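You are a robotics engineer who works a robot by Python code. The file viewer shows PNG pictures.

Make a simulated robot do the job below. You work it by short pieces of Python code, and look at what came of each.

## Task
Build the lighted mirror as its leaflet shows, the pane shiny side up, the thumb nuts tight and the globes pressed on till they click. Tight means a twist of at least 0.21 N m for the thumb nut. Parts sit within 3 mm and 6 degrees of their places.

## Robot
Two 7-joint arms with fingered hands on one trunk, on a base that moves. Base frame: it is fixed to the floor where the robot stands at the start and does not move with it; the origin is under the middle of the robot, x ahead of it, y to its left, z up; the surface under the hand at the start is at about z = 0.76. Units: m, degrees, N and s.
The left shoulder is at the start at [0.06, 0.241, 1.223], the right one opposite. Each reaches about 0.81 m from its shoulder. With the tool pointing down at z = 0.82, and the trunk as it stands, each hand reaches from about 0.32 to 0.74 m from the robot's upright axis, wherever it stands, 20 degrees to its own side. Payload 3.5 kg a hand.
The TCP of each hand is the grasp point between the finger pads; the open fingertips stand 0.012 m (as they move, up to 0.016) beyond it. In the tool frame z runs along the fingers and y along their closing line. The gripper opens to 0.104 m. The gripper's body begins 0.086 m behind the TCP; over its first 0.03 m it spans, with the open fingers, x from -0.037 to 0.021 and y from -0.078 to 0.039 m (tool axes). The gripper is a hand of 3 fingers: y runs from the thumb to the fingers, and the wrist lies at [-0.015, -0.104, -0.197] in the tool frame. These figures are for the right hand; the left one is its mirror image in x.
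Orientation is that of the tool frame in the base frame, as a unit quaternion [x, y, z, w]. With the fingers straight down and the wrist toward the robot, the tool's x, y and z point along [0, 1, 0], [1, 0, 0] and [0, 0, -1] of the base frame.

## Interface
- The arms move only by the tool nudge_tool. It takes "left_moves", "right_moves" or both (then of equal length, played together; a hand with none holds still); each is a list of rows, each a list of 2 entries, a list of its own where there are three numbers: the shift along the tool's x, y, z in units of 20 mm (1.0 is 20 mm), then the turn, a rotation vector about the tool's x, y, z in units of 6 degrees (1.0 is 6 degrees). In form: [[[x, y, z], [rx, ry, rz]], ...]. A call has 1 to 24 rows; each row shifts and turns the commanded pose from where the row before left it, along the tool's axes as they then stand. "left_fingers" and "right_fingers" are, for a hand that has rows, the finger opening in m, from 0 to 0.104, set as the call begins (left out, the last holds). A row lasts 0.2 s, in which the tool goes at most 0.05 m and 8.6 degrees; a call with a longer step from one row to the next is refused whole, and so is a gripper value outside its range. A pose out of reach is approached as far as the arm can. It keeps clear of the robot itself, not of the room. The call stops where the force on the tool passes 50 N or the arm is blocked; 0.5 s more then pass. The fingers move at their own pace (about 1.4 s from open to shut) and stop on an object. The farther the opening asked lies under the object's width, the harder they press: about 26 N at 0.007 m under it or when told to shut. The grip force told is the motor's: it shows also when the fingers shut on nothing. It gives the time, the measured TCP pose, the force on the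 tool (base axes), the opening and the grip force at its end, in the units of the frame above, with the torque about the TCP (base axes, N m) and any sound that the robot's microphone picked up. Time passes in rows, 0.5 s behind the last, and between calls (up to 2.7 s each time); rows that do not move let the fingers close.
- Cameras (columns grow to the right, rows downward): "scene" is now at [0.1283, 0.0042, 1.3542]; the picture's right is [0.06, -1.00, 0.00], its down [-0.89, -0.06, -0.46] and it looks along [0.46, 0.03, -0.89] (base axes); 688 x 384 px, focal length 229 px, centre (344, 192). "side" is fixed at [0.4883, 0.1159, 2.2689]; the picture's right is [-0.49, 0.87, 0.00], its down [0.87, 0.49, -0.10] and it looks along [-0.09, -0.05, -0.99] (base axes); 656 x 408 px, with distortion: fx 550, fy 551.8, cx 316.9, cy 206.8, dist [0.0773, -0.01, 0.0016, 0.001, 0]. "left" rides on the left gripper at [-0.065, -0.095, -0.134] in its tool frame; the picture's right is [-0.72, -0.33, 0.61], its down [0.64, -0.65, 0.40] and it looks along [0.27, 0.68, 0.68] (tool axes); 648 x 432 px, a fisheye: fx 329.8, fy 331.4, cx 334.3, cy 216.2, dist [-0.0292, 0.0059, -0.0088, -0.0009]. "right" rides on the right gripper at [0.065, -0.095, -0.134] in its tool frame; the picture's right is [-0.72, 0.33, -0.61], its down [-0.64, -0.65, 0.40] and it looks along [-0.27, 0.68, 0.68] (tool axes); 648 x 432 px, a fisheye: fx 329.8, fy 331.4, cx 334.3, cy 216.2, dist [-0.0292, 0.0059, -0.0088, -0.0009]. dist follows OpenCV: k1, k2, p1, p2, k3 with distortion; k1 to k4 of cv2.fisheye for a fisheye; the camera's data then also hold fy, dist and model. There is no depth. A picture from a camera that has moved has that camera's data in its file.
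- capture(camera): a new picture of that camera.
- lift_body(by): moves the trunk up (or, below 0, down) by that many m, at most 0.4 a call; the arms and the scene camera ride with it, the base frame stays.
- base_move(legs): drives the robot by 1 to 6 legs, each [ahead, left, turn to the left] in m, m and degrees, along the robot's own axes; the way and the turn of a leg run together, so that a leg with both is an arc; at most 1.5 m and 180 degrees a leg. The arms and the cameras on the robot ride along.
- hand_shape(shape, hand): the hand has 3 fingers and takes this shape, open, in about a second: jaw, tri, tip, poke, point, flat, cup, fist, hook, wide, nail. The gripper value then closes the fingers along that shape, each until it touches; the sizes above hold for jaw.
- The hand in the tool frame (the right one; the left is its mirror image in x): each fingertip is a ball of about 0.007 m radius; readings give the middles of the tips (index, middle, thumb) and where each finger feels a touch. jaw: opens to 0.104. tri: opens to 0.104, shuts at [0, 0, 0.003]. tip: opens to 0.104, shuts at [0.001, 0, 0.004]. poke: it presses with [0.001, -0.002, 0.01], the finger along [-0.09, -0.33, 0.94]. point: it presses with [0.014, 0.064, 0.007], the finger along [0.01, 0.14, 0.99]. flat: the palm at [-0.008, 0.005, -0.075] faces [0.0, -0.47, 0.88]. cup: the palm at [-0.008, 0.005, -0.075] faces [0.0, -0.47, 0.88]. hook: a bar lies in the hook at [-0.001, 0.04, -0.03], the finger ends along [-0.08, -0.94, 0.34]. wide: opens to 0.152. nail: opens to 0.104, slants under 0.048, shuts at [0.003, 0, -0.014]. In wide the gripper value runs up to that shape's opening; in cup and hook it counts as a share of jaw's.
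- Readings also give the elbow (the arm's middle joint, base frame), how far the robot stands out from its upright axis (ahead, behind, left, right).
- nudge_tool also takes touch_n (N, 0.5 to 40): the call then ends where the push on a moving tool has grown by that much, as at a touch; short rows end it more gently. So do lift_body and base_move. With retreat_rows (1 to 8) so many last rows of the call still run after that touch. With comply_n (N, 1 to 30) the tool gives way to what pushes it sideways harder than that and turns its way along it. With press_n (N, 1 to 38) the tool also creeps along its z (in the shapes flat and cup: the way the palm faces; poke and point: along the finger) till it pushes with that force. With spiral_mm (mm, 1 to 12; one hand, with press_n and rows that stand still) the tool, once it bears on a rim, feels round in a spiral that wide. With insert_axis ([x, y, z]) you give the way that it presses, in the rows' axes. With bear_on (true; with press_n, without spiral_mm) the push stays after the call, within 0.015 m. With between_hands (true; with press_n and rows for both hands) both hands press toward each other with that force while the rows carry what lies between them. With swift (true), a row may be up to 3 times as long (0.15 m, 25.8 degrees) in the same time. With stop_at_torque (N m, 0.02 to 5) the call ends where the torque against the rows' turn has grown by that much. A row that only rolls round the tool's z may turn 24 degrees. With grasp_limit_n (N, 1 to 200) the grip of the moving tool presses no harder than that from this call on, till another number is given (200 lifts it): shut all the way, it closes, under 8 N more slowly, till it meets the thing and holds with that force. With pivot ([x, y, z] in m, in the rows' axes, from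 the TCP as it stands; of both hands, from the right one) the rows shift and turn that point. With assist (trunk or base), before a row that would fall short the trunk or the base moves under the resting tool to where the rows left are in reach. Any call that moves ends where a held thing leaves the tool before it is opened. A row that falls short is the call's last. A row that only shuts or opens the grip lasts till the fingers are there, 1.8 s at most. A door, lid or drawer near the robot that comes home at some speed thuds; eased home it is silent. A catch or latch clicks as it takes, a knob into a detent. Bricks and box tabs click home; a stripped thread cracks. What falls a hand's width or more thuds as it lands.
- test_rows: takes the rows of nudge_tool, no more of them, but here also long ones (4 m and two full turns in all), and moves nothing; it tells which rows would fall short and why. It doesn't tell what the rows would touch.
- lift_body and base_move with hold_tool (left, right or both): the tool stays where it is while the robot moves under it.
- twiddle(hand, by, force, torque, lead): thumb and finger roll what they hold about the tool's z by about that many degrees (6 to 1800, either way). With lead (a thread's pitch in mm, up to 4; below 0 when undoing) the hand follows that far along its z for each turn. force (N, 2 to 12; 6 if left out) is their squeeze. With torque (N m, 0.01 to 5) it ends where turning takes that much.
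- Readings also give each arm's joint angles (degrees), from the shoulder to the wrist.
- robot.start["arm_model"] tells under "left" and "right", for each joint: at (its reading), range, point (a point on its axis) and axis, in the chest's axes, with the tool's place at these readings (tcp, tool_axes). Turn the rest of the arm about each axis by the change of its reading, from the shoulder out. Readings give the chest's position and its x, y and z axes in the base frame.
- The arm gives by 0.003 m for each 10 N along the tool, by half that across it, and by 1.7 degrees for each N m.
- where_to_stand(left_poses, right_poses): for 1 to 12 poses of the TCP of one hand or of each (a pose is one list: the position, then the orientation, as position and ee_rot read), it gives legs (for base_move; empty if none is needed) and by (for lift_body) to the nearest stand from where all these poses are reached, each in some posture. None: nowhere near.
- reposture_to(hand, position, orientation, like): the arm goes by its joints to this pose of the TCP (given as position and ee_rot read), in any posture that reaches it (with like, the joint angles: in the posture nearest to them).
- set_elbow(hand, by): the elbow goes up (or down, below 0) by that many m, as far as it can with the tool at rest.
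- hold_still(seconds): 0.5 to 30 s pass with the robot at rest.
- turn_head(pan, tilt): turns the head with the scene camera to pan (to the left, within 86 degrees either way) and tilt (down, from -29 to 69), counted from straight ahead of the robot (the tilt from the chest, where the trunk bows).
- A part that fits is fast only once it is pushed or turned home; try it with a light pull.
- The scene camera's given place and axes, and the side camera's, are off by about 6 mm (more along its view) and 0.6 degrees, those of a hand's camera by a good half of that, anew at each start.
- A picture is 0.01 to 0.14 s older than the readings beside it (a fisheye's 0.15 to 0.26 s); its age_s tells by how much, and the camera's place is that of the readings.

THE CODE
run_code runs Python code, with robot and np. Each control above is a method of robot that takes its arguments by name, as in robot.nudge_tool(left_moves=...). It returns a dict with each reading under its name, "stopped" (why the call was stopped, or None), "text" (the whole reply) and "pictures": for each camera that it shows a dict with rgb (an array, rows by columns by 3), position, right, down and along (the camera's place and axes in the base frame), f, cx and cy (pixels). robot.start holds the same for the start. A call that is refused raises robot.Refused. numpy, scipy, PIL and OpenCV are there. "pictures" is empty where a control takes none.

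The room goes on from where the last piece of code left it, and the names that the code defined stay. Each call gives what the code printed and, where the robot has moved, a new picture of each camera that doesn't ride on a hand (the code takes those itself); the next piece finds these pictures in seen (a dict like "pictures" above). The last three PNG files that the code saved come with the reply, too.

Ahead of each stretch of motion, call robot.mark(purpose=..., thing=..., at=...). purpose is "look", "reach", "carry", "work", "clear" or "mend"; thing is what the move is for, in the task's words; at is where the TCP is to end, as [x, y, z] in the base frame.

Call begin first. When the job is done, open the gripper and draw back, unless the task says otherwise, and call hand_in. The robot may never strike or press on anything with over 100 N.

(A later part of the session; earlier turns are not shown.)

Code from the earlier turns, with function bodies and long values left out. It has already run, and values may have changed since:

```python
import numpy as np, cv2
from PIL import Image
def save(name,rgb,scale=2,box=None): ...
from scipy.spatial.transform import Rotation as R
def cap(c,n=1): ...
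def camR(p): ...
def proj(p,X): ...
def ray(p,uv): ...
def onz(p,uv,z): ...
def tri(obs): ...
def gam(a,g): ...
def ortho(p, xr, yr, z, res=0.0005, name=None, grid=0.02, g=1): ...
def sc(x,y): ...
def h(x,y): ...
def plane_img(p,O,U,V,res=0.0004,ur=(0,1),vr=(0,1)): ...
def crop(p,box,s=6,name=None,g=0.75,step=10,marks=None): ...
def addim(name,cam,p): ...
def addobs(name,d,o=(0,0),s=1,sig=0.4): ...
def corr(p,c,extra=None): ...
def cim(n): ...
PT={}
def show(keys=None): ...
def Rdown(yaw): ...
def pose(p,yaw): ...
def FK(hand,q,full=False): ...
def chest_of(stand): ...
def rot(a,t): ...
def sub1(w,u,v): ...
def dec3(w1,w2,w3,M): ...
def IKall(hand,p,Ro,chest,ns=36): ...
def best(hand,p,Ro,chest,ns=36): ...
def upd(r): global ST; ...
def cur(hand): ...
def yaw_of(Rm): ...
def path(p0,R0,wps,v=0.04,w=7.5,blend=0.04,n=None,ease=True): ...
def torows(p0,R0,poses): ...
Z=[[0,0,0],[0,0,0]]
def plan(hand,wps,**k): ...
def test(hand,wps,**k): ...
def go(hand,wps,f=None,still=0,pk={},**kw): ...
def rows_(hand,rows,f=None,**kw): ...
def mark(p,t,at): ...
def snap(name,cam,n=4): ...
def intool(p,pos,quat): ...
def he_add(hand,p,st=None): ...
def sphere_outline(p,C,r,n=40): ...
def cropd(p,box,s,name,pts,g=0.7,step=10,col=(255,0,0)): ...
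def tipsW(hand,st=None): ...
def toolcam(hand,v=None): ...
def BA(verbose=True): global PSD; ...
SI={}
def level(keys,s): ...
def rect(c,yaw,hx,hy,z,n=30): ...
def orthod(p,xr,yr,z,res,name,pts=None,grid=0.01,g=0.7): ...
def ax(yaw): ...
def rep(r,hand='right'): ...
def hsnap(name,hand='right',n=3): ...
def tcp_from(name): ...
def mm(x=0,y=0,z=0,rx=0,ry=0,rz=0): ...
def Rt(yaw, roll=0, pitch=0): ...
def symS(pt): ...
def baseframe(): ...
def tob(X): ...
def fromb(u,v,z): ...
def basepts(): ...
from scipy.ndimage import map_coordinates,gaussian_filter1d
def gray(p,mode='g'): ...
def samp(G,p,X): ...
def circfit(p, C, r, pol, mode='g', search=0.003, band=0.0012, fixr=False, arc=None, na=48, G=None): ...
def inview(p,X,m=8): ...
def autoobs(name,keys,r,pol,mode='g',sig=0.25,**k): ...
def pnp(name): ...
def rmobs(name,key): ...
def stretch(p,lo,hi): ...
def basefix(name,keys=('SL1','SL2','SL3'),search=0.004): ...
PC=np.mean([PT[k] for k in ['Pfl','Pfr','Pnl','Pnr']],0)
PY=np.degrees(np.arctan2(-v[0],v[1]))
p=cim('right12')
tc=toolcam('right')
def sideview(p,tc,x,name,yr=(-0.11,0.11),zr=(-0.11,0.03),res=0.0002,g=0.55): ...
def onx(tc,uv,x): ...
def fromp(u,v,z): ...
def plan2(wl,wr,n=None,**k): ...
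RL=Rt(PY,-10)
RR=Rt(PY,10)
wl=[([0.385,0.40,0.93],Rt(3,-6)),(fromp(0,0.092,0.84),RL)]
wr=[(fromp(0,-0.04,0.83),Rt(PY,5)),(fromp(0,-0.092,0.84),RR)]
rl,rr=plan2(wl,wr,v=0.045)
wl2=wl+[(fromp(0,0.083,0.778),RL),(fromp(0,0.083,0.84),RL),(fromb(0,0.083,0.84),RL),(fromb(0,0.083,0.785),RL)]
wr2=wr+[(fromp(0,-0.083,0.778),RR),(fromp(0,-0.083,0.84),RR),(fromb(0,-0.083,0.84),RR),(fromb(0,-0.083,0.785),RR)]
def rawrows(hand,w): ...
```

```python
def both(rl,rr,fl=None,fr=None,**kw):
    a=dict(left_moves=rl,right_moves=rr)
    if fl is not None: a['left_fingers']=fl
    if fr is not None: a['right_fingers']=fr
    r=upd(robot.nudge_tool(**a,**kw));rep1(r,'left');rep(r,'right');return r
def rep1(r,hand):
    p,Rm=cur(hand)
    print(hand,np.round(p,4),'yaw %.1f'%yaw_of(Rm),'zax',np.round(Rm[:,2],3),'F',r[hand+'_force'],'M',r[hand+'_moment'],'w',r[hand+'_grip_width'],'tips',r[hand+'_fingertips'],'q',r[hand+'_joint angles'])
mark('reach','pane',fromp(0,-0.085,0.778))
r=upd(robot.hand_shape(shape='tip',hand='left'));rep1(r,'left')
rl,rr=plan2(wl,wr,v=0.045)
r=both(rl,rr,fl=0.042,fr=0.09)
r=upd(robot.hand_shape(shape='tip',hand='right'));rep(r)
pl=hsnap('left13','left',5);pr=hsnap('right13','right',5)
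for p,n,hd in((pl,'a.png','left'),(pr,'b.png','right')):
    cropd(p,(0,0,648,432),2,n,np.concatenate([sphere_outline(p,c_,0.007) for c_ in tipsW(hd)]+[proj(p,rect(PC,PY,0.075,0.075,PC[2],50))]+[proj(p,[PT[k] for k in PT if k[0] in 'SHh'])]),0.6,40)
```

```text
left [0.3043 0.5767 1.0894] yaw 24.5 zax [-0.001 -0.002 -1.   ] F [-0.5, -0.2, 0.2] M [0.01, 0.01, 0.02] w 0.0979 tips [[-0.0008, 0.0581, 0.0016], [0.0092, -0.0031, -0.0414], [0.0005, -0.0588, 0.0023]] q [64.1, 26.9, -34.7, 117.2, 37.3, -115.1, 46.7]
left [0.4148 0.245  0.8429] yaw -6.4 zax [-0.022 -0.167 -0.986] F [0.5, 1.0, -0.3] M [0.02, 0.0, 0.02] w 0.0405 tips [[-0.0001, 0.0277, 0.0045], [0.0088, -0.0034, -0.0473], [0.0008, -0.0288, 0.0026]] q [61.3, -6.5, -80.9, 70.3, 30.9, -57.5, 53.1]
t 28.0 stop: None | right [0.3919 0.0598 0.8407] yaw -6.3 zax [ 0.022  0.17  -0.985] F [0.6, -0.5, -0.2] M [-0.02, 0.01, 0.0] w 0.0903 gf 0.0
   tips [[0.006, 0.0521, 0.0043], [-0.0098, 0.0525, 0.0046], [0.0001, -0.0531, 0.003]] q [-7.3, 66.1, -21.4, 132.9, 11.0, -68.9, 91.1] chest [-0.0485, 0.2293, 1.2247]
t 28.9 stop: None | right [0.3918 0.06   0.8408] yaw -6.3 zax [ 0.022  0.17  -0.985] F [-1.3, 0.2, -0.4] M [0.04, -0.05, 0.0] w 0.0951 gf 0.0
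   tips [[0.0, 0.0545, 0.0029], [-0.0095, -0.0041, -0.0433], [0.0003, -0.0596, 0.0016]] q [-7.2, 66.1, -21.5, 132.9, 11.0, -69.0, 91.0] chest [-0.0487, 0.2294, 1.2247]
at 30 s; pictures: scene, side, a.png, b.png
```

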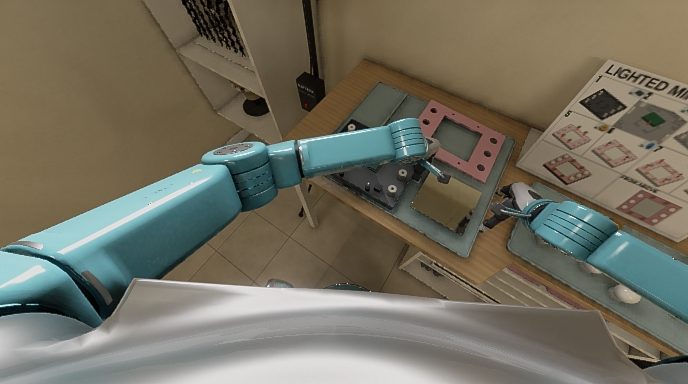

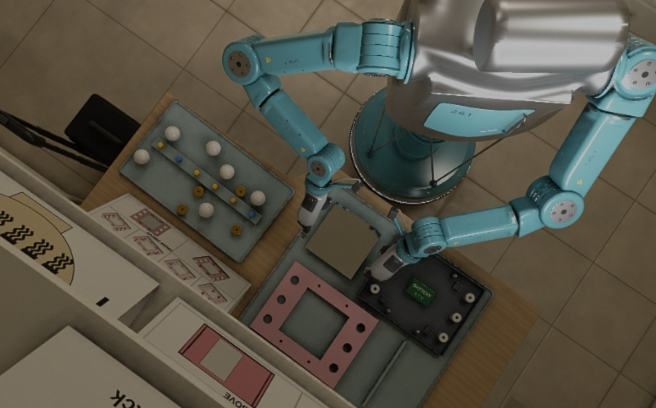

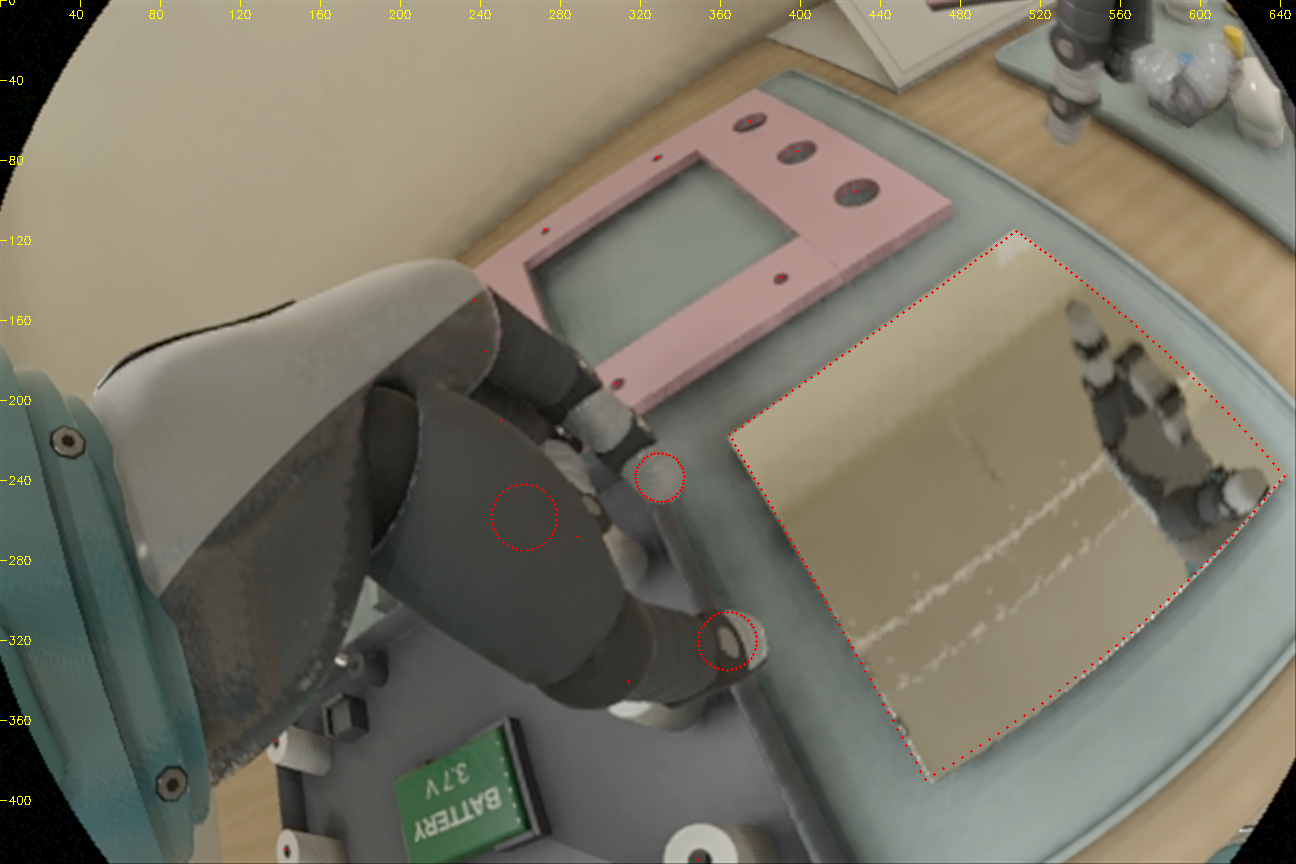

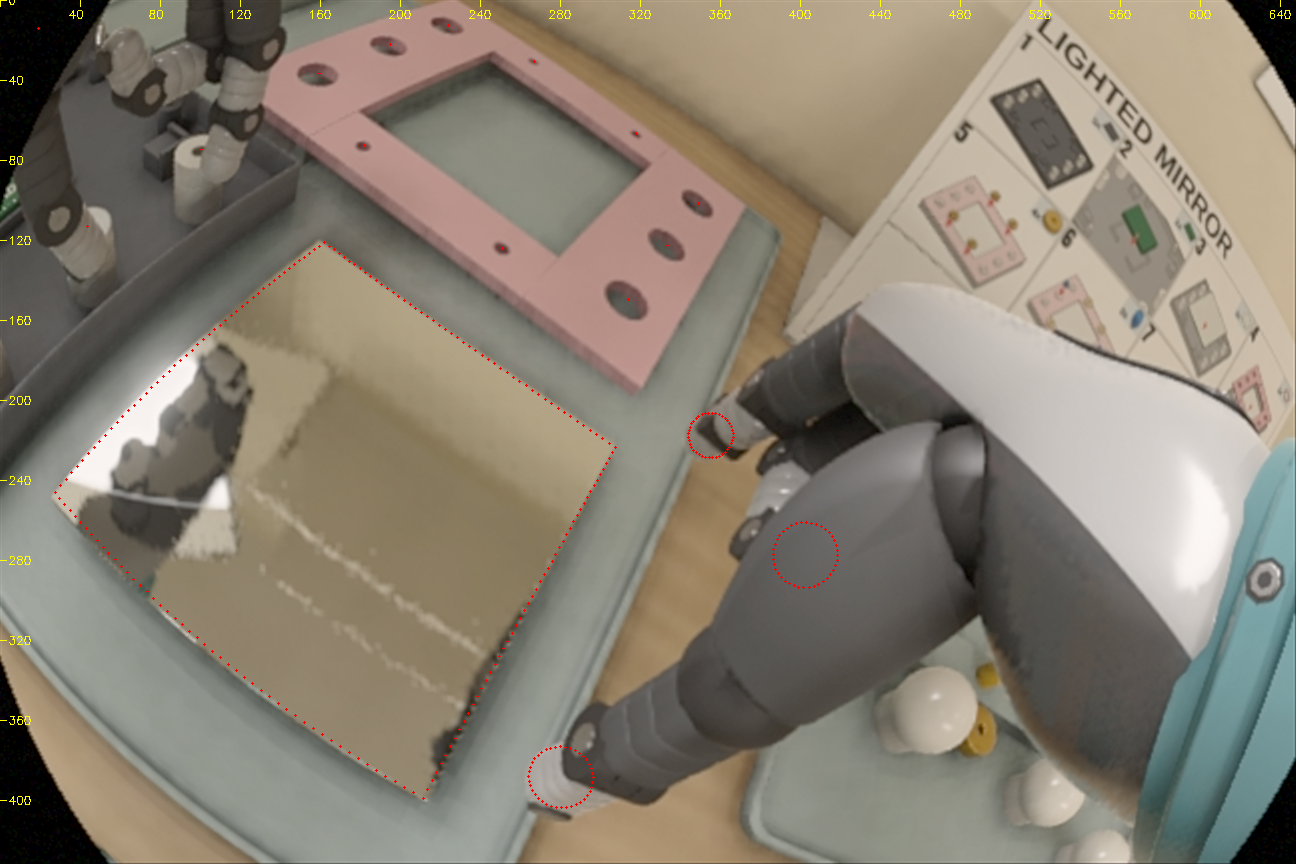

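```python
def linefit(p,A,B,band=0.003,n=40,pol=0,mode='rgb',trim=0.08,show=None):
    A=np.array(A,float);B=np.array(B,float);d=(B-A)/np.linalg.norm(B-A);nn=np.array([-d[1],d[0],0])
    t=np.linspace(trim,1-trim,n);s=np.linspace(-band,band,61)
    X=A+t[:,None,None]*(B-A)+s[None,:,None]*nn
    if mode=='rgb':
        a=p['rgb'].astype(float);g=np.sqrt(sum(gaussian_filter1d(samp(a[...,k],p,X),2,axis=1,order=1,mode='nearest')**2 for k in range(3)))
    else:
        g=gaussian_filter1d(samp(gray(p,mode),p,X),2,axis=1,order=1,mode='nearest');g=np.abs(g) if pol==0 else pol*g
    k=np.argmax(g,1);ok=(k>1)&(k<59)&np.array([inview(p,x,2) for x in X[:,30]]);y=s[k];M=np.c_[np.ones(n),t]
    bst=None;ii=np.where(ok)[0]
    for i in ii[::2]:
        for j in ii[::3]:
            if abs(t[i]-t[j])<0.15: continue
            b=(y[j]-y[i])/(t[j]-t[i]);c=(np.abs(y-y[i]-b*(t-t[i]))<0.0003)&ok
            if bst is None or c.sum()>bst.sum(): bst=c
    so=np.linalg.lstsq(M[bst],y[bst],rcond=None)[0]
    return A+so[0]*nn,B+(so[0]+so[1])*nn,bst.mean()
def isect(l1,l2):
    A,B=l1[:2];C,D=l2[:2];t=np.linalg.solve(np.c_[(B-A)[:2],(C-D)[:2]],(C-A)[:2]);return A+t[0]*(B-A)
def quadfit(p,cs,**k):
    ls=[linefit(p,cs[i],cs[(i+1)%4],**k) for i in range(4)]
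    return [isect(ls[i-1],ls[i]) for i in range(4)],[round(l[2],2) for l in ls]
PK=['Pfl','Pfr','Pnr','Pnl']
for n in ['left13','right13']:
    p=cim(n);q,ok=quadfit(p,[PT[k] for k in PK],mode='y',pol=0);print(n,ok,[np.round(np.linalg.norm(q[i]-q[i-1]),4) for i in range(4)])
    addobs(n,{k:proj(p,x) for k,x in zip(PK,q)},sig=0.4)
autoobs('left13',['HR1','HR2','HR3'],0.012,1,sig=0.4,band=0.002);autoobs('left13',['hnl','hnr','hfl','hfr'],0.0035,1,sig=0.5)
autoobs('right13',['HR1','HR2','HR3','HL1','HL2','HL3'],0.012,1,sig=0.4,band=0.002);autoobs('right13',['hnl','hnr','hfl','hfr'],0.0035,1,sig=0.5)
autoobs('left13',['SL2'],0.0035,1,sig=0.5)
addobs('left13',dict(SR1=(702,862,1.5)),(0,0),2)
for k in ['SR1','SR2','SR3']: rmobs('right12',k)
SI['right7']=SI['right6']=SI['right']
BA();BC,BY=baseframe();print(BC,BY);show(PK+['HL1','HL3','HR1','HR3','hnl','hnr','hfl','hfr'])
print([np.round(np.linalg.norm(PT[PK[i]]-PT[PK[i-1]]),4) for i in range(4)])
PC=np.mean([PT[k] for k in PK],0);v=PT['Pfl']-PT['Pfr']+PT['Pnl']-PT['Pnr'];PY=np.degrees(np.arctan2(-v[0],v[1]));print(PC,PY)
def top(X): a,b=ax(PY);d=np.asarray(X)-PC;return np.round([d@a,d@b,X[2]],4)
for n,hd in [('left13','left'),('right13','right')]:
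    t_,R_=tcp_from(n);print(n,top(t_),top(cur(hd)[0]),yaw_of(R_),R_[:,2])
```

```text
left13 [np.float64(0.98), np.float64(1.0), np.float64(0.8), np.float64(0.95)] [np.float64(0.1513), np.float64(0.1517), np.float64(0.1524), np.float64(0.1511)]
right13 [np.float64(1.0), np.float64(0.7), np.float64(0.78), np.float64(0.7)] [np.float64(0.1517), np.float64(0.1515), np.float64(0.1517), np.float64(0.1529)]
HR1 d [-0.72  0.63] r 11.67 res 0.29 ok 1.00
HR2 d [-0.4   0.39] r 11.69 res 0.21 ok 1.00
HR3 d [-1.25  0.69] r 11.40 res 0.68 ok 1.00
hnl d [-1.11 -0.16] r 3.42 res 0.19 ok 1.00
hnr d [-0.6   0.29] r 3.51 res 0.11 ok 1.00
hfl d [-2.87  0.26] r 3.07 res 0.31 ok 1.00
hfr d [-2.15  0.11] r 3.47 res 0.18 ok 1.00
HR1 d [-1.08  0.42] r 11.88 res 0.40 ok 1.00
HR2 d [-0.4   0.54] r 11.89 res 0.34 ok 1.00
HR3 d [-1.57  0.77] r 11.57 res 0.44 ok 1.00
HL1 d [-1.21 -0.09] r 12.24 res 0.33 ok 1.00
HL2 d [-1.78 -0.18] r 12.09 res 0.41 ok 1.00
HL3 d [-1.49  0.19] r 12.04 res 0.61 ok 1.00
hnl d [-0.94 -0.17] r 3.55 res 0.12 ok 1.00
hnr d [-0.85  0.26] r 3.43 res 0.11 ok 1.00
hfl d [-2.15  0.1 ] r 3.27 res 0.23 ok 1.00
hfr d [-1.72 -0.24] r 3.17 res 0.12 ok 1.00
SL2 d [-1.54 -1.59] r 3.18 res 0.06 ok 1.00
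cost 141.9 dof 412
scene [-1.8 -3.6 -6.8] [-0.18 -0.21  0.07] sd [1.5 1.9 1.6] [0.16 0.12 0.1 ]
side [1.7 1.2 0.7] [-0.26  0.02 -0.12] sd [3.8 4.2 1.7] [0.16 0.15 0.06]
left [0.7 3.2 3.9] [0.03 0.01 0.26] sd [0.8 0.7 1.5] [0.15 0.15 0.13]
right [-2.7  0.8  6.7] [0.2  0.1  0.12] sd [0.6 0.5 1.4] [0.12 0.12 0.1 ]
tips left [[0.0, -0.3], [0.5, 0.6]]
tips right [[-0.0, -0.1], [-0.3, -0.2], [0.3, 0.6], [-0.3, -0.6]]
scene0 rms 0.24 [ 0.1 -0.2 -0. ] [-0.01 -0.01  0.01] []
side0 rms 0.23 [0. 0. 0.] [-0.  0. -0.] []
left0 rms 0.19 [-0.2  0.1  0.2] [ 0.03 -0.03  0.05] []
right0 rms 0.32 [0.3 0.1 0.9] [0.04 0.07 0.08] []
right1 rms 0.23 [-1.1 -0.7 -2.2] [ 0.15 -0.21 -0.12] []
right2 rms 0.26 [1.1 0.8 0.2] [-0.03  0.06  0.13] []
right3 rms 0.55 [ 0.1 -0.5  1. ] [ 0.   -0.03 -0.11] []
right6 rms 0.12 [0.5 0.5 0.1] [-0.08  0.11  0.  ] []
scene6 rms 0.28 [-0.2  0.  -0.1] [-0.   -0.01 -0.01] []
right7 rms 0.13 [-0.9  1.  -1.1] [-0.03  0.01 -0.06] []
right8 rms 0.03 [-0.7 -0.3 -0. ] [-0.05 -0.08  0.01] []
right9 rms 0.06 [ 1.5 -0.1  0.3] [0.01 0.12 0.02] []
right10 rms 0.07 [-0.8 -0.6  0.9] [-0.07 -0.03  0.07] []
left13 rms 0.26 [-0.1 -0.1 -0.1] [ 0.02 -0.02  0.04] []
right13 rms 0.15 [0.1 0.3 0.1] [0.07 0.06 0.01] []
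[0.42268777 0.39717435 0.80607644] -5.683130327133305
Pfl [0.4856 0.2193 0.7833] [1.2 0.7 1.3]
Pfr [0.4701 0.0695 0.7835] [1.1 0.7 1.2]
Pnr [0.3203 0.0839 0.7831] [1.1 0.7 1.3]
Pnl [0.3358 0.2338 0.7838] [1.1 0.7 1.3]
HL1 [0.581  0.3021 0.7913] [1.3 0.8 1.4]
HL3 [0.7049 0.2902 0.7914] [1.3 0.8 1.4]
HR1 [0.5605 0.0897 0.7761] [1.2 0.7 1.3]
HR3 [0.6835 0.0776 0.7766] [1.3 0.8 1.3]
hnl [0.5498 0.2433 0.7867] [1.2 0.7 1.3]
hnr [0.541  0.154  0.7803] [1.2 0.7 1.3]
hfl [0.724  0.2261 0.787 ] [1.3 0.8 1.4]
hfr [0.7151 0.137  0.7807] [1.3 0.8 1.4]
[np.float64(0.1505), np.float64(0.1506), np.float64(0.1505), np.float64(0.1507)]
[0.40293101 0.15165819 0.78344111] -5.91211005282623
left13 [0.002  0.0949 0.8424] [0.0019 0.0943 0.8429] -6.4062346857244 [-0.02027634 -0.16811957 -0.98555805]
right13 [-0.0016 -0.0926  0.8402] [-0.0016 -0.0923  0.8408] -6.178102183918466 [ 0.02497779  0.17123161 -0.98491413]
at 30 s; pictures: none, as the robot has not moved
```

```python
RL=Rt(PY,-10);RR=Rt(PY,10)
rl,rr=plan2([(fromp(0,0.089,0.80),RL),(fromp(0,0.088,0.7805),RL)],[(fromp(0,-0.089,0.80),RR),(fromp(0,-0.088,0.7805),RR)],v=0.016)
print(len(rl))
r=both(rl+[Z],rr+[Z],fl=0.042,fr=0.042)
pl=hsnap('left14','left',4);pr=hsnap('right14','right',4)
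for p,n,hd in((pl,'a.png','left'),(pr,'b.png','right')):
    cropd(p,(0,0,648,432),2,n,np.concatenate([sphere_outline(p,c_,0.007) for c_ in np.r_[tipsW('left')[[0,2]],tipsW('right')[[0,2]]]]+[proj(p,rect(PC,PY,0.075,0.075,PC[2],50))]),0.6,40)
print([top(x) for x in np.r_[tipsW('left')[[0,2]],tipsW('right')[[0,2]]]])
```

```text
6
left [0.4117 0.2367 0.779 ] yaw -5.9 zax [-0.015 -0.174 -0.985] F [-0.5, 0.1, -0.5] M [0.0, -0.01, 0.0] w 0.0405 tips [[-0.0001, 0.0277, 0.0045], [0.0088, -0.0034, -0.0473], [0.0008, -0.0288, 0.0026]] q [57.5, -10.0, -86.5, 58.7, 28.1, -46.7, 55.5]
t 34.1 stop: None | right [0.3939 0.0649 0.78  ] yaw -6.3 zax [ 0.02   0.178 -0.984] F [0.8, -0.1, -1.3] M [-0.01, 0.02, 0.02] w 0.041 gf 0.1
   tips [[-0.0007, 0.0276, 0.0041], [-0.0088, -0.0038, -0.0476], [-0.0009, -0.0275, 0.0032]] q [-6.6, 57.8, -26.4, 122.4, 3.7, -62.1, 89.0] chest [-0.0483, 0.2289, 1.2243]
[array([0.0277, 0.0846, 0.7747]), array([-0.0288,  0.0858,  0.7762]), array([ 0.0276, -0.0874,  0.7758]), array([-0.0275, -0.0874,  0.7767])]
at 34 s; pictures: scene, side, a.png, b.png
```

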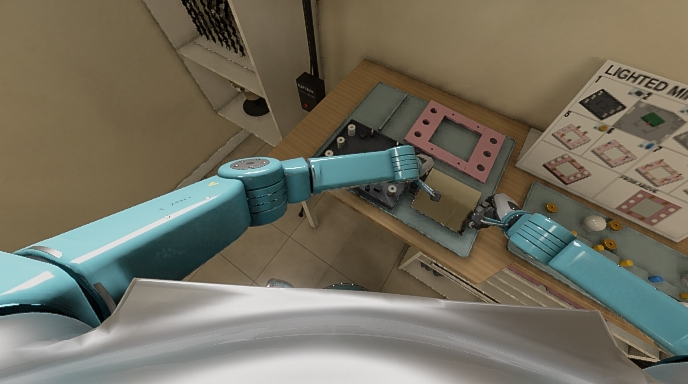

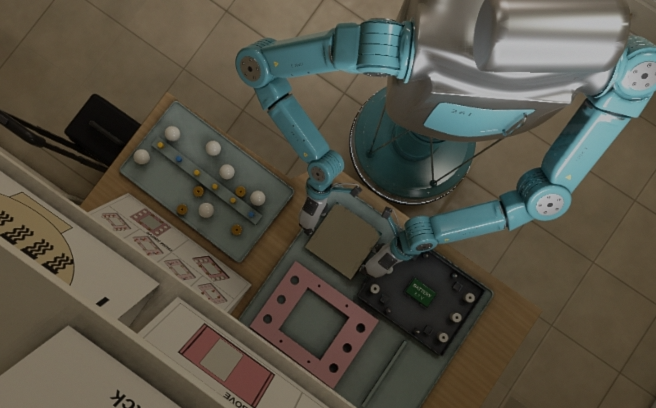

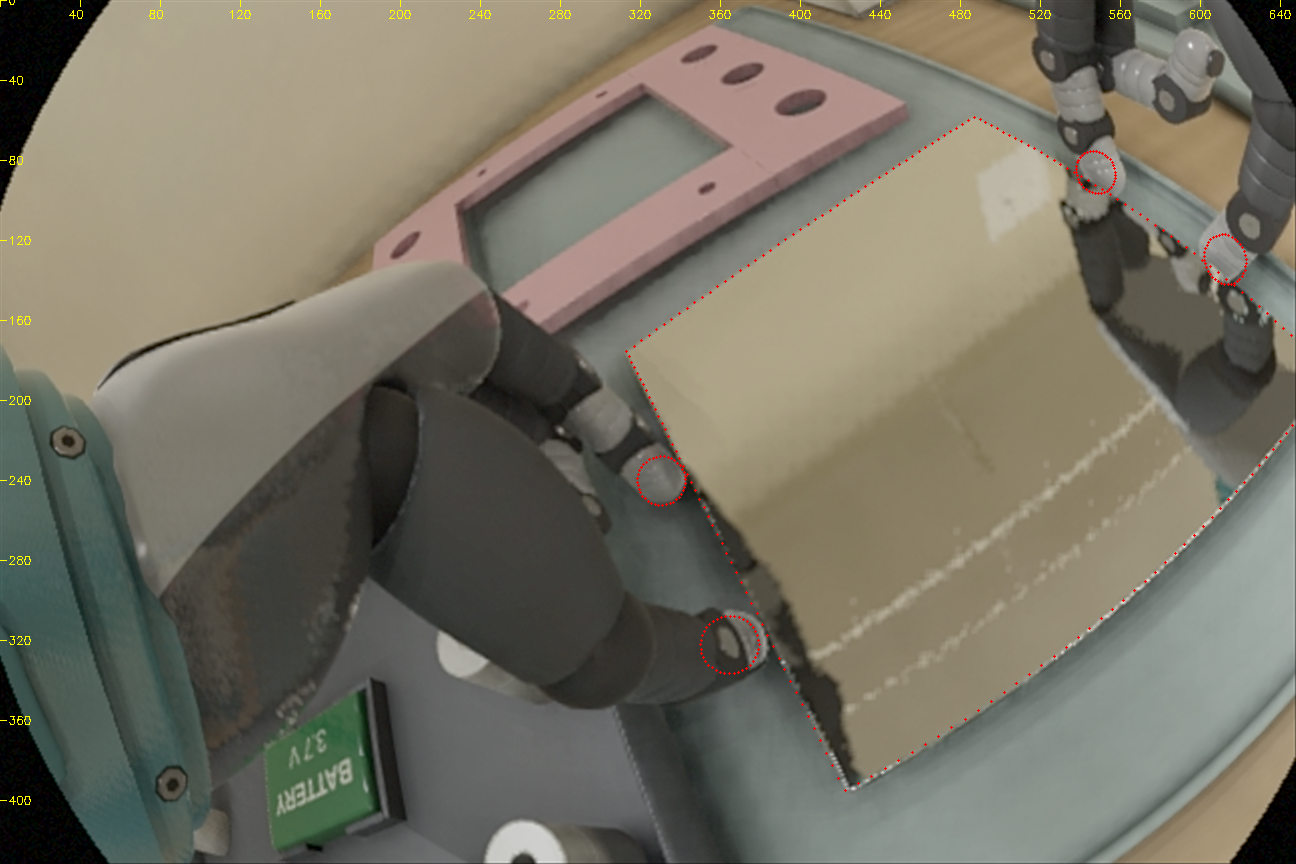

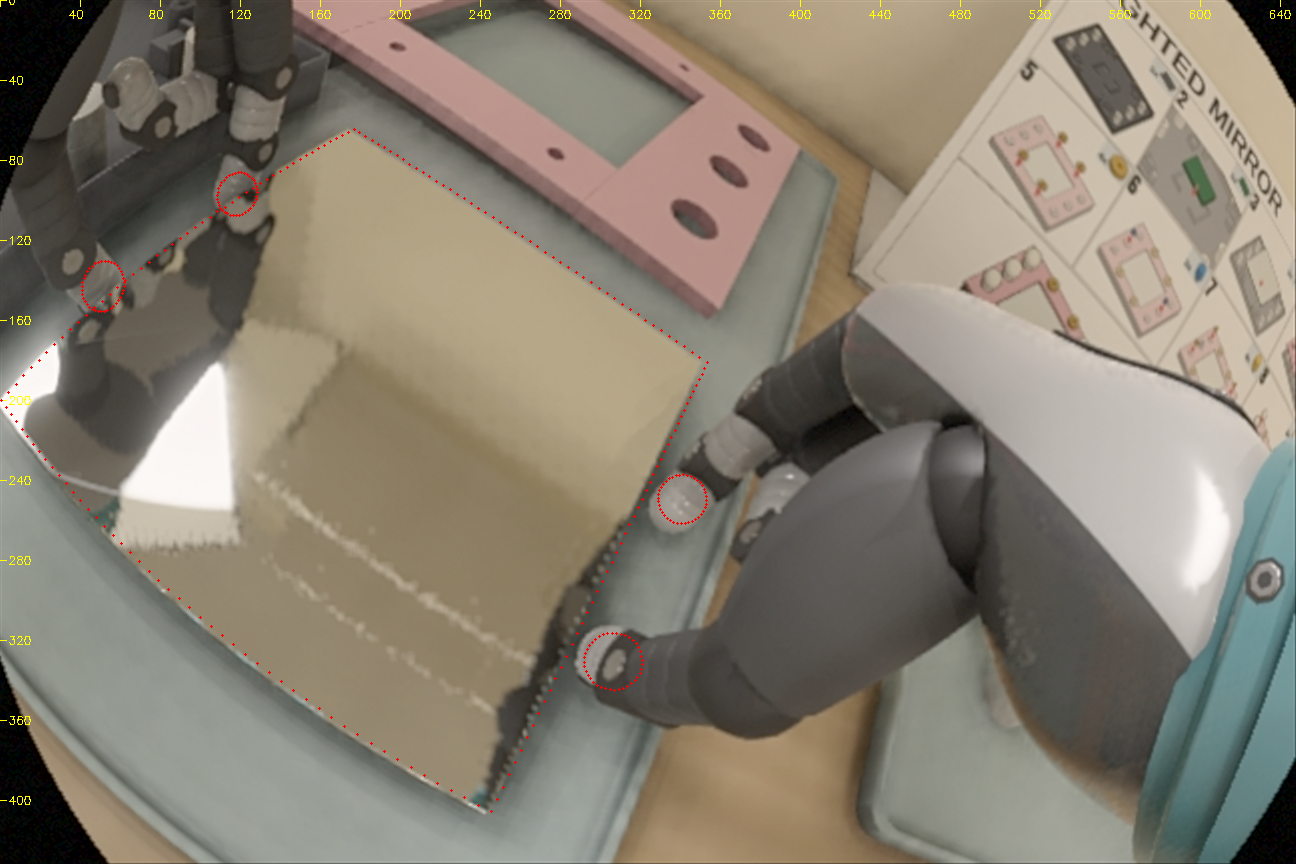

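```python
def pivot_mid():
    pl,Rl=cur('left');pr,Rr_=cur('right');return (Rr_.T@((pl+pr)/2-pr)).tolist()
def wrow(hand,d=(0,0,0),w=(0,0,0),Rm=None):
    Rm=cur(hand)[1] if Rm is None else Rm
    return [(Rm.T@np.array(d,float)/0.02).tolist(),(Rm.T@np.array(w,float)/6).tolist()]
a_,b_=ax(PY)
r=both([wrow('left',-0.001*b_+[0,0,0.0005],(0,0,-1.0))],[wrow('right',0.003*b_,(0,0,2))])
r=both([Z]*6,[Z]*6,between_hands=True,press_n=7,pivot=pivot_mid())
print(top(cur('left')[0]),top(cur('right')[0]))
```

```text
left [0.4109 0.2359 0.7796] yaw -6.9 zax [-0.017 -0.172 -0.985] F [-0.4, 0.3, 0.0] M [0.02, 0.0, 0.02] w 0.0405 tips [[-0.0001, 0.0277, 0.0045], [0.0088, -0.0034, -0.0473], [0.0008, -0.0288, 0.0026]] q [57.7, -10.0, -86.6, 58.6, 29.0, -46.1, 54.3]
t 34.5 stop: None | right [0.3929 0.0659 0.7798] yaw -4.1 zax [ 0.01   0.176 -0.984] F [0.3, -0.4, -0.3] M [-0.01, 0.01, 0.02] w 0.0412 gf 0.0
   tips [[-0.0007, 0.0276, 0.0041], [-0.0088, -0.0038, -0.0476], [0.0002, -0.0282, 0.0028]] q [-6.4, 58.5, -26.7, 122.1, 4.5, -60.4, 87.7] chest [-0.0482, 0.2288, 1.2243]
left [0.4113 0.2319 0.7795] yaw -6.6 zax [-0.017 -0.17  -0.985] F [0.4, 5.2, 0.6] M [0.0, -0.03, 0.08] w 0.0413 tips [[-0.0001, 0.0277, 0.0045], [0.0088, -0.0034, -0.0473], [0.0007, -0.0291, 0.0036]] q [57.5, -11.0, -86.5, 57.7, 28.3, -46.5, 54.8]
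t 35.9 stop: None | right [0.3948 0.0715 0.7802] yaw -4.5 zax [ 0.014  0.173 -0.985] F [-0.7, -6.0, 0.3] M [0.01, -0.01, -0.08] w 0.0419 gf 0.0
   tips [[-0.0007, 0.0276, 0.0041], [-0.0088, -0.0038, -0.0476], [-0.0013, -0.0292, 0.0029]] q [-5.0, 57.0, -27.4, 122.0, 4.1, -62.0, 86.9] chest [-0.0484, 0.2288, 1.2243]
   > left_mean force: [0.05, 3.5, 0.59]
   > left_touch: [[-0.0046, 0.0302, -0.0006], -, [-0.0061, -0.0294, 0.0001]]
   > right_mean force: [-0.51, -3.57, 0.41]
   > right_touch: [[0.0055, 0.0302, 0.0007], -, [0.0058, -0.029, 0.0021]]
[0.0001 0.0807 0.7795] [ 0.0002 -0.0806  0.7802]
at 36 s; pictures: scene, side
```

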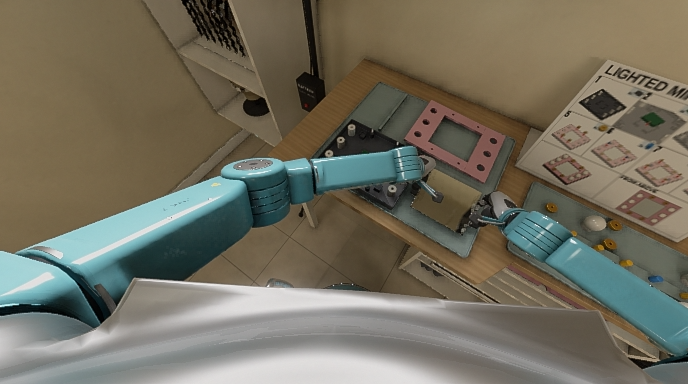

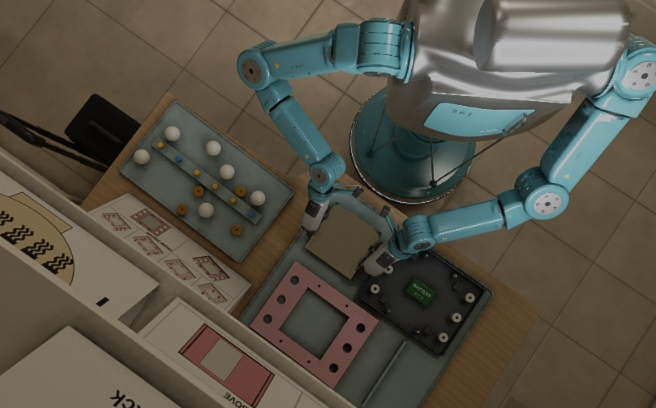

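```python
mark('carry','pane',fromb(0,-0.081,0.79))
def carry2(ds,ws=None,press=9,**kw):
    Rl=cur('left')[1];Rr_=cur('right')[1];rl=[];rr=[]
    for i,d in enumerate(ds):
        w=np.zeros(3) if ws is None else np.array(ws[i],float)
        rl.append(wrow('left',d,w,Rl));rr.append(wrow('right',d,w,Rr_))
        Q=R.from_rotvec(w,degrees=True).as_matrix();Rl=Q@Rl;Rr_=Q@Rr_
    return both(rl,rr,between_hands=True,press_n=press,pivot=pivot_mid(),**kw)
O=[0,0,0]
r=carry2([O,O,[0,0,.002],[0,0,.005],[0,0,.01],[0,0,.014],[0,0,.014],[0,0,.008],[0,0,.003],O])
pl=hsnap('left15','left',4);pr=hsnap('right15','right',4)
print(top(cur('left')[0]),top(cur('right')[0]))
zz=PC[2]+(cur('left')[0][2]+cur('right')[0][2])/2-0.7798
for p,n,hd in((pl,'a.png','left'),(pr,'b.png','right')):
    cropd(p,(0,0,648,432),2,n,proj(p,rect(PC,PY,0.075,0.075,zz,50)),0.6,40)
```

```text
left [0.4111 0.2323 0.8337] yaw -6.3 zax [-0.018 -0.168 -0.986] F [2.4, 8.6, -0.7] M [-0.01, 0.02, 0.06] w 0.0399 tips [[0.0008, 0.0276, 0.0026], [0.0094, -0.0035, -0.0492], [0.0014, -0.0265, 0.0035]] q [61.2, -8.4, -83.3, 68.2, 30.1, -56.0, 55.5]
t 38.4 stop: None | right [0.3956 0.0725 0.8356] yaw -4.5 zax [ 0.011  0.17  -0.985] F [-1.8, -8.3, -0.8] M [-0.03, -0.03, -0.09] w 0.0411 gf 0.0
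   tips [[-0.0007, 0.0276, 0.0041], [-0.0088, -0.0038, -0.0476], [-0.0005, -0.0291, 0.0016]] q [-4.6, 62.5, -22.8, 131.1, 11.3, -69.2, 86.8] chest [-0.0481, 0.2288, 1.2243]
   > left_touch: [[-0.0043, 0.0301, -0.0001], -, [-0.0038, -0.0269, 0.0017]]
   > right_touch: [[0.0048, 0.0303, 0.0011], -, [0.0061, -0.0287, 0.0019]]
[-0.0002  0.0811  0.8337] [ 0.0009 -0.0795  0.8356]
at 38 s; pictures: scene, side, a.png, b.png
```

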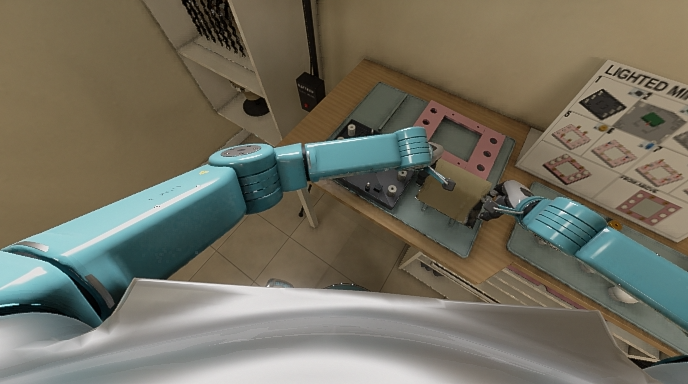

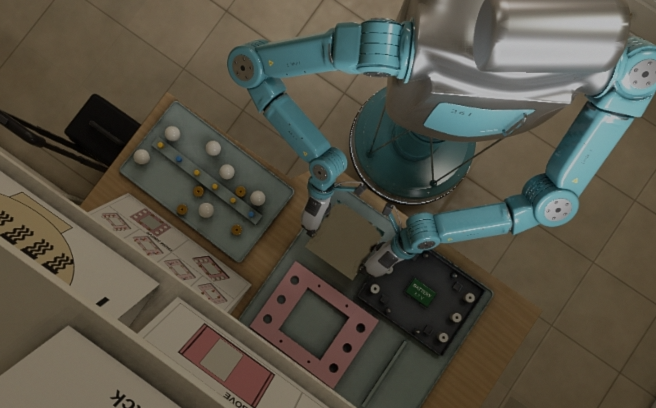

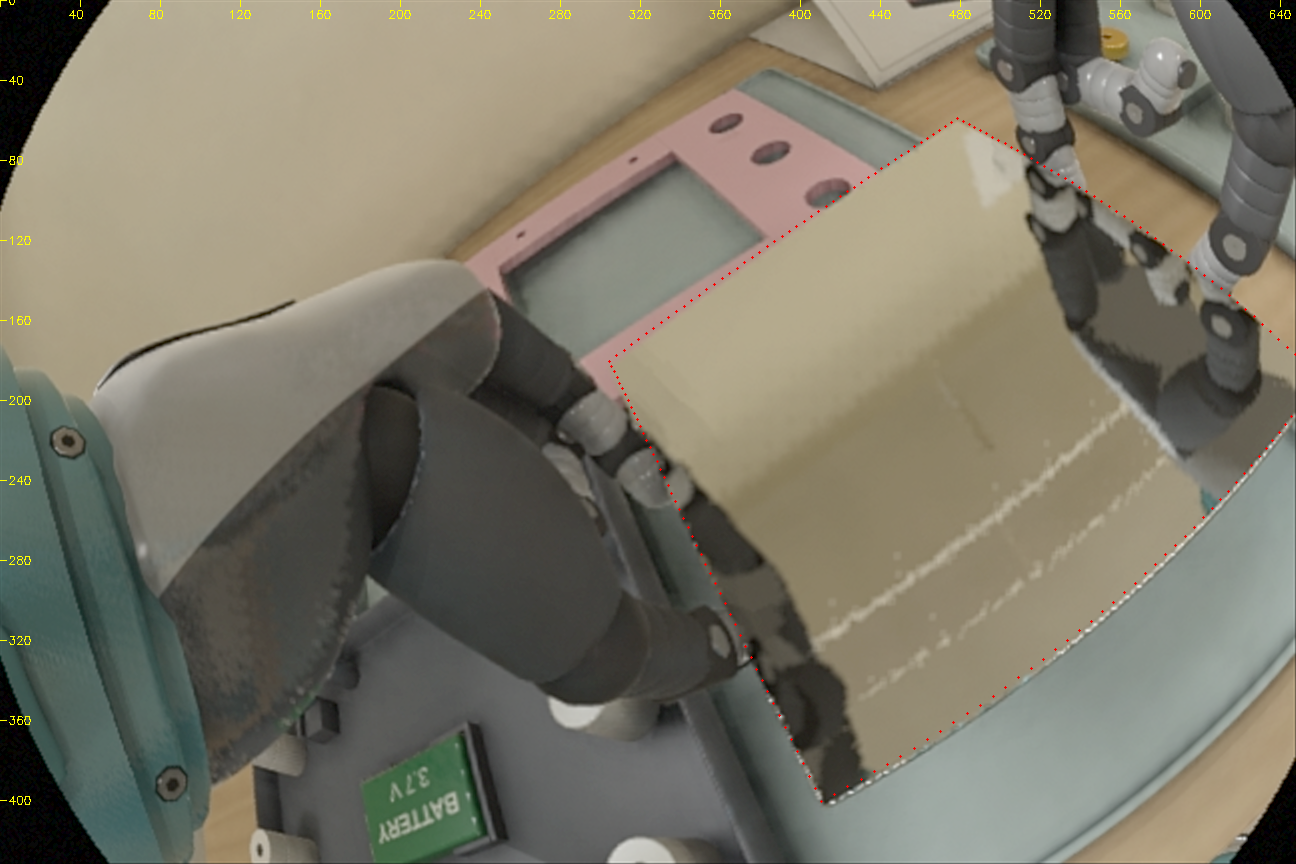

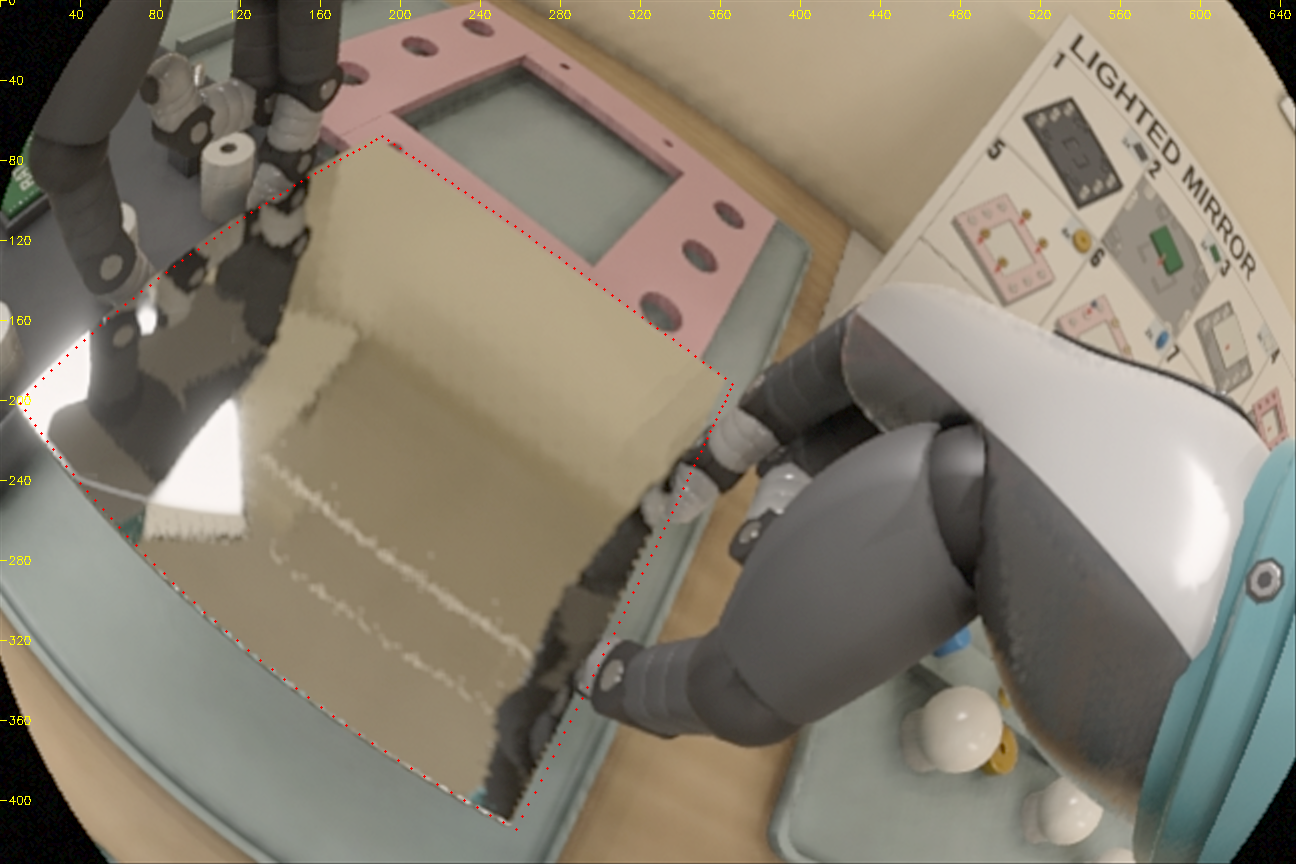

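```python
mid=(cur('left')[0]+cur('right')[0])/2
tgt=np.array([BC[0],BC[1],0.799])
ps=path(mid,np.eye(3),[(np.r_[tgt[:2],mid[2]+0.002],np.eye(3)),(tgt,np.eye(3))],v=0.026,blend=0.012)
ds=np.diff([mid]+[x[0] for x in ps],axis=0);print(np.round(ds*1e3,1))
ws=[[0,0,(BY-PY)/len(ds)]]*len(ds)
r=carry2(list(ds)+[O,O],ws+[O,O])
pl=hsnap('left16','left',6);pr=hsnap('right16','right',6)
print(tob(cur('left')[0]),tob(cur('right')[0]))
zz=PC[2]+(cur('left')[0][2]+cur('right')[0][2])/2-0.7798
for p,n,hd in((pl,'a.png','left'),(pr,'b.png','right')):
    cropd(p,(0,0,648,432),2,n,np.r_[proj(p,rect(BC,BY,0.075,0.075,zz,50)),proj(p,[PT[k] for k in PT if k[0] in 'ST'])],0.55,40)
```

```text
[[  0.8  10.1   0.1]
 [  1.6  20.2   0.2]
 [  2.   25.2   0.2]
 [  2.   25.2   0.2]
 [  2.   25.2   0.2]
 [  2.   25.2   0.2]
 [  2.   25.2   0.2]
 [  2.   25.2   0.2]
 [  2.   25.2   0.2]
 [  2.   25.2   0.2]
 [  1.   12.5 -13.8]
 [  0.    0.  -15.8]
 [  0.    0.   -7.9]]
left [0.4302 0.4502 0.7987] yaw -6.8 zax [-0.019 -0.174 -0.985] F [-0.4, -0.2, -1.0] M [0.0, -0.04, 0.0] w 0.04 tips [[0.0003, 0.029, 0.0042], [0.0083, -0.0037, -0.0472], [0.0007, -0.0294, 0.0031]] q [61.4, 14.6, -76.4, 65.1, 52.8, -41.1, 24.1]
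t 41.8 stop: None | right [0.4136 0.342  0.8032] yaw -3.9 zax [ 0.009  0.174 -0.985] F [0.3, 0.4, 0.0] M [-0.03, 0.01, -0.01] w 0.0429 gf 0.0
   tips [[-0.0007, 0.0276, 0.0041], [-0.0088, -0.0038, -0.0476], [-0.0005, -0.0291, 0.0016]] q [30.6, 12.1, -47.0, 95.3, -7.6, -84.9, 77.9] chest [-0.0483, 0.2289, 1.2243]
   > left_mean force: [0.17, 0.07, -0.25]
   > right_mean force: [0.13, 0.08, -0.05]
[0.0022 0.0535 0.7987] [-0.0036 -0.0558  0.8032]
at 42 s; pictures: scene, side, a.png, b.png
```

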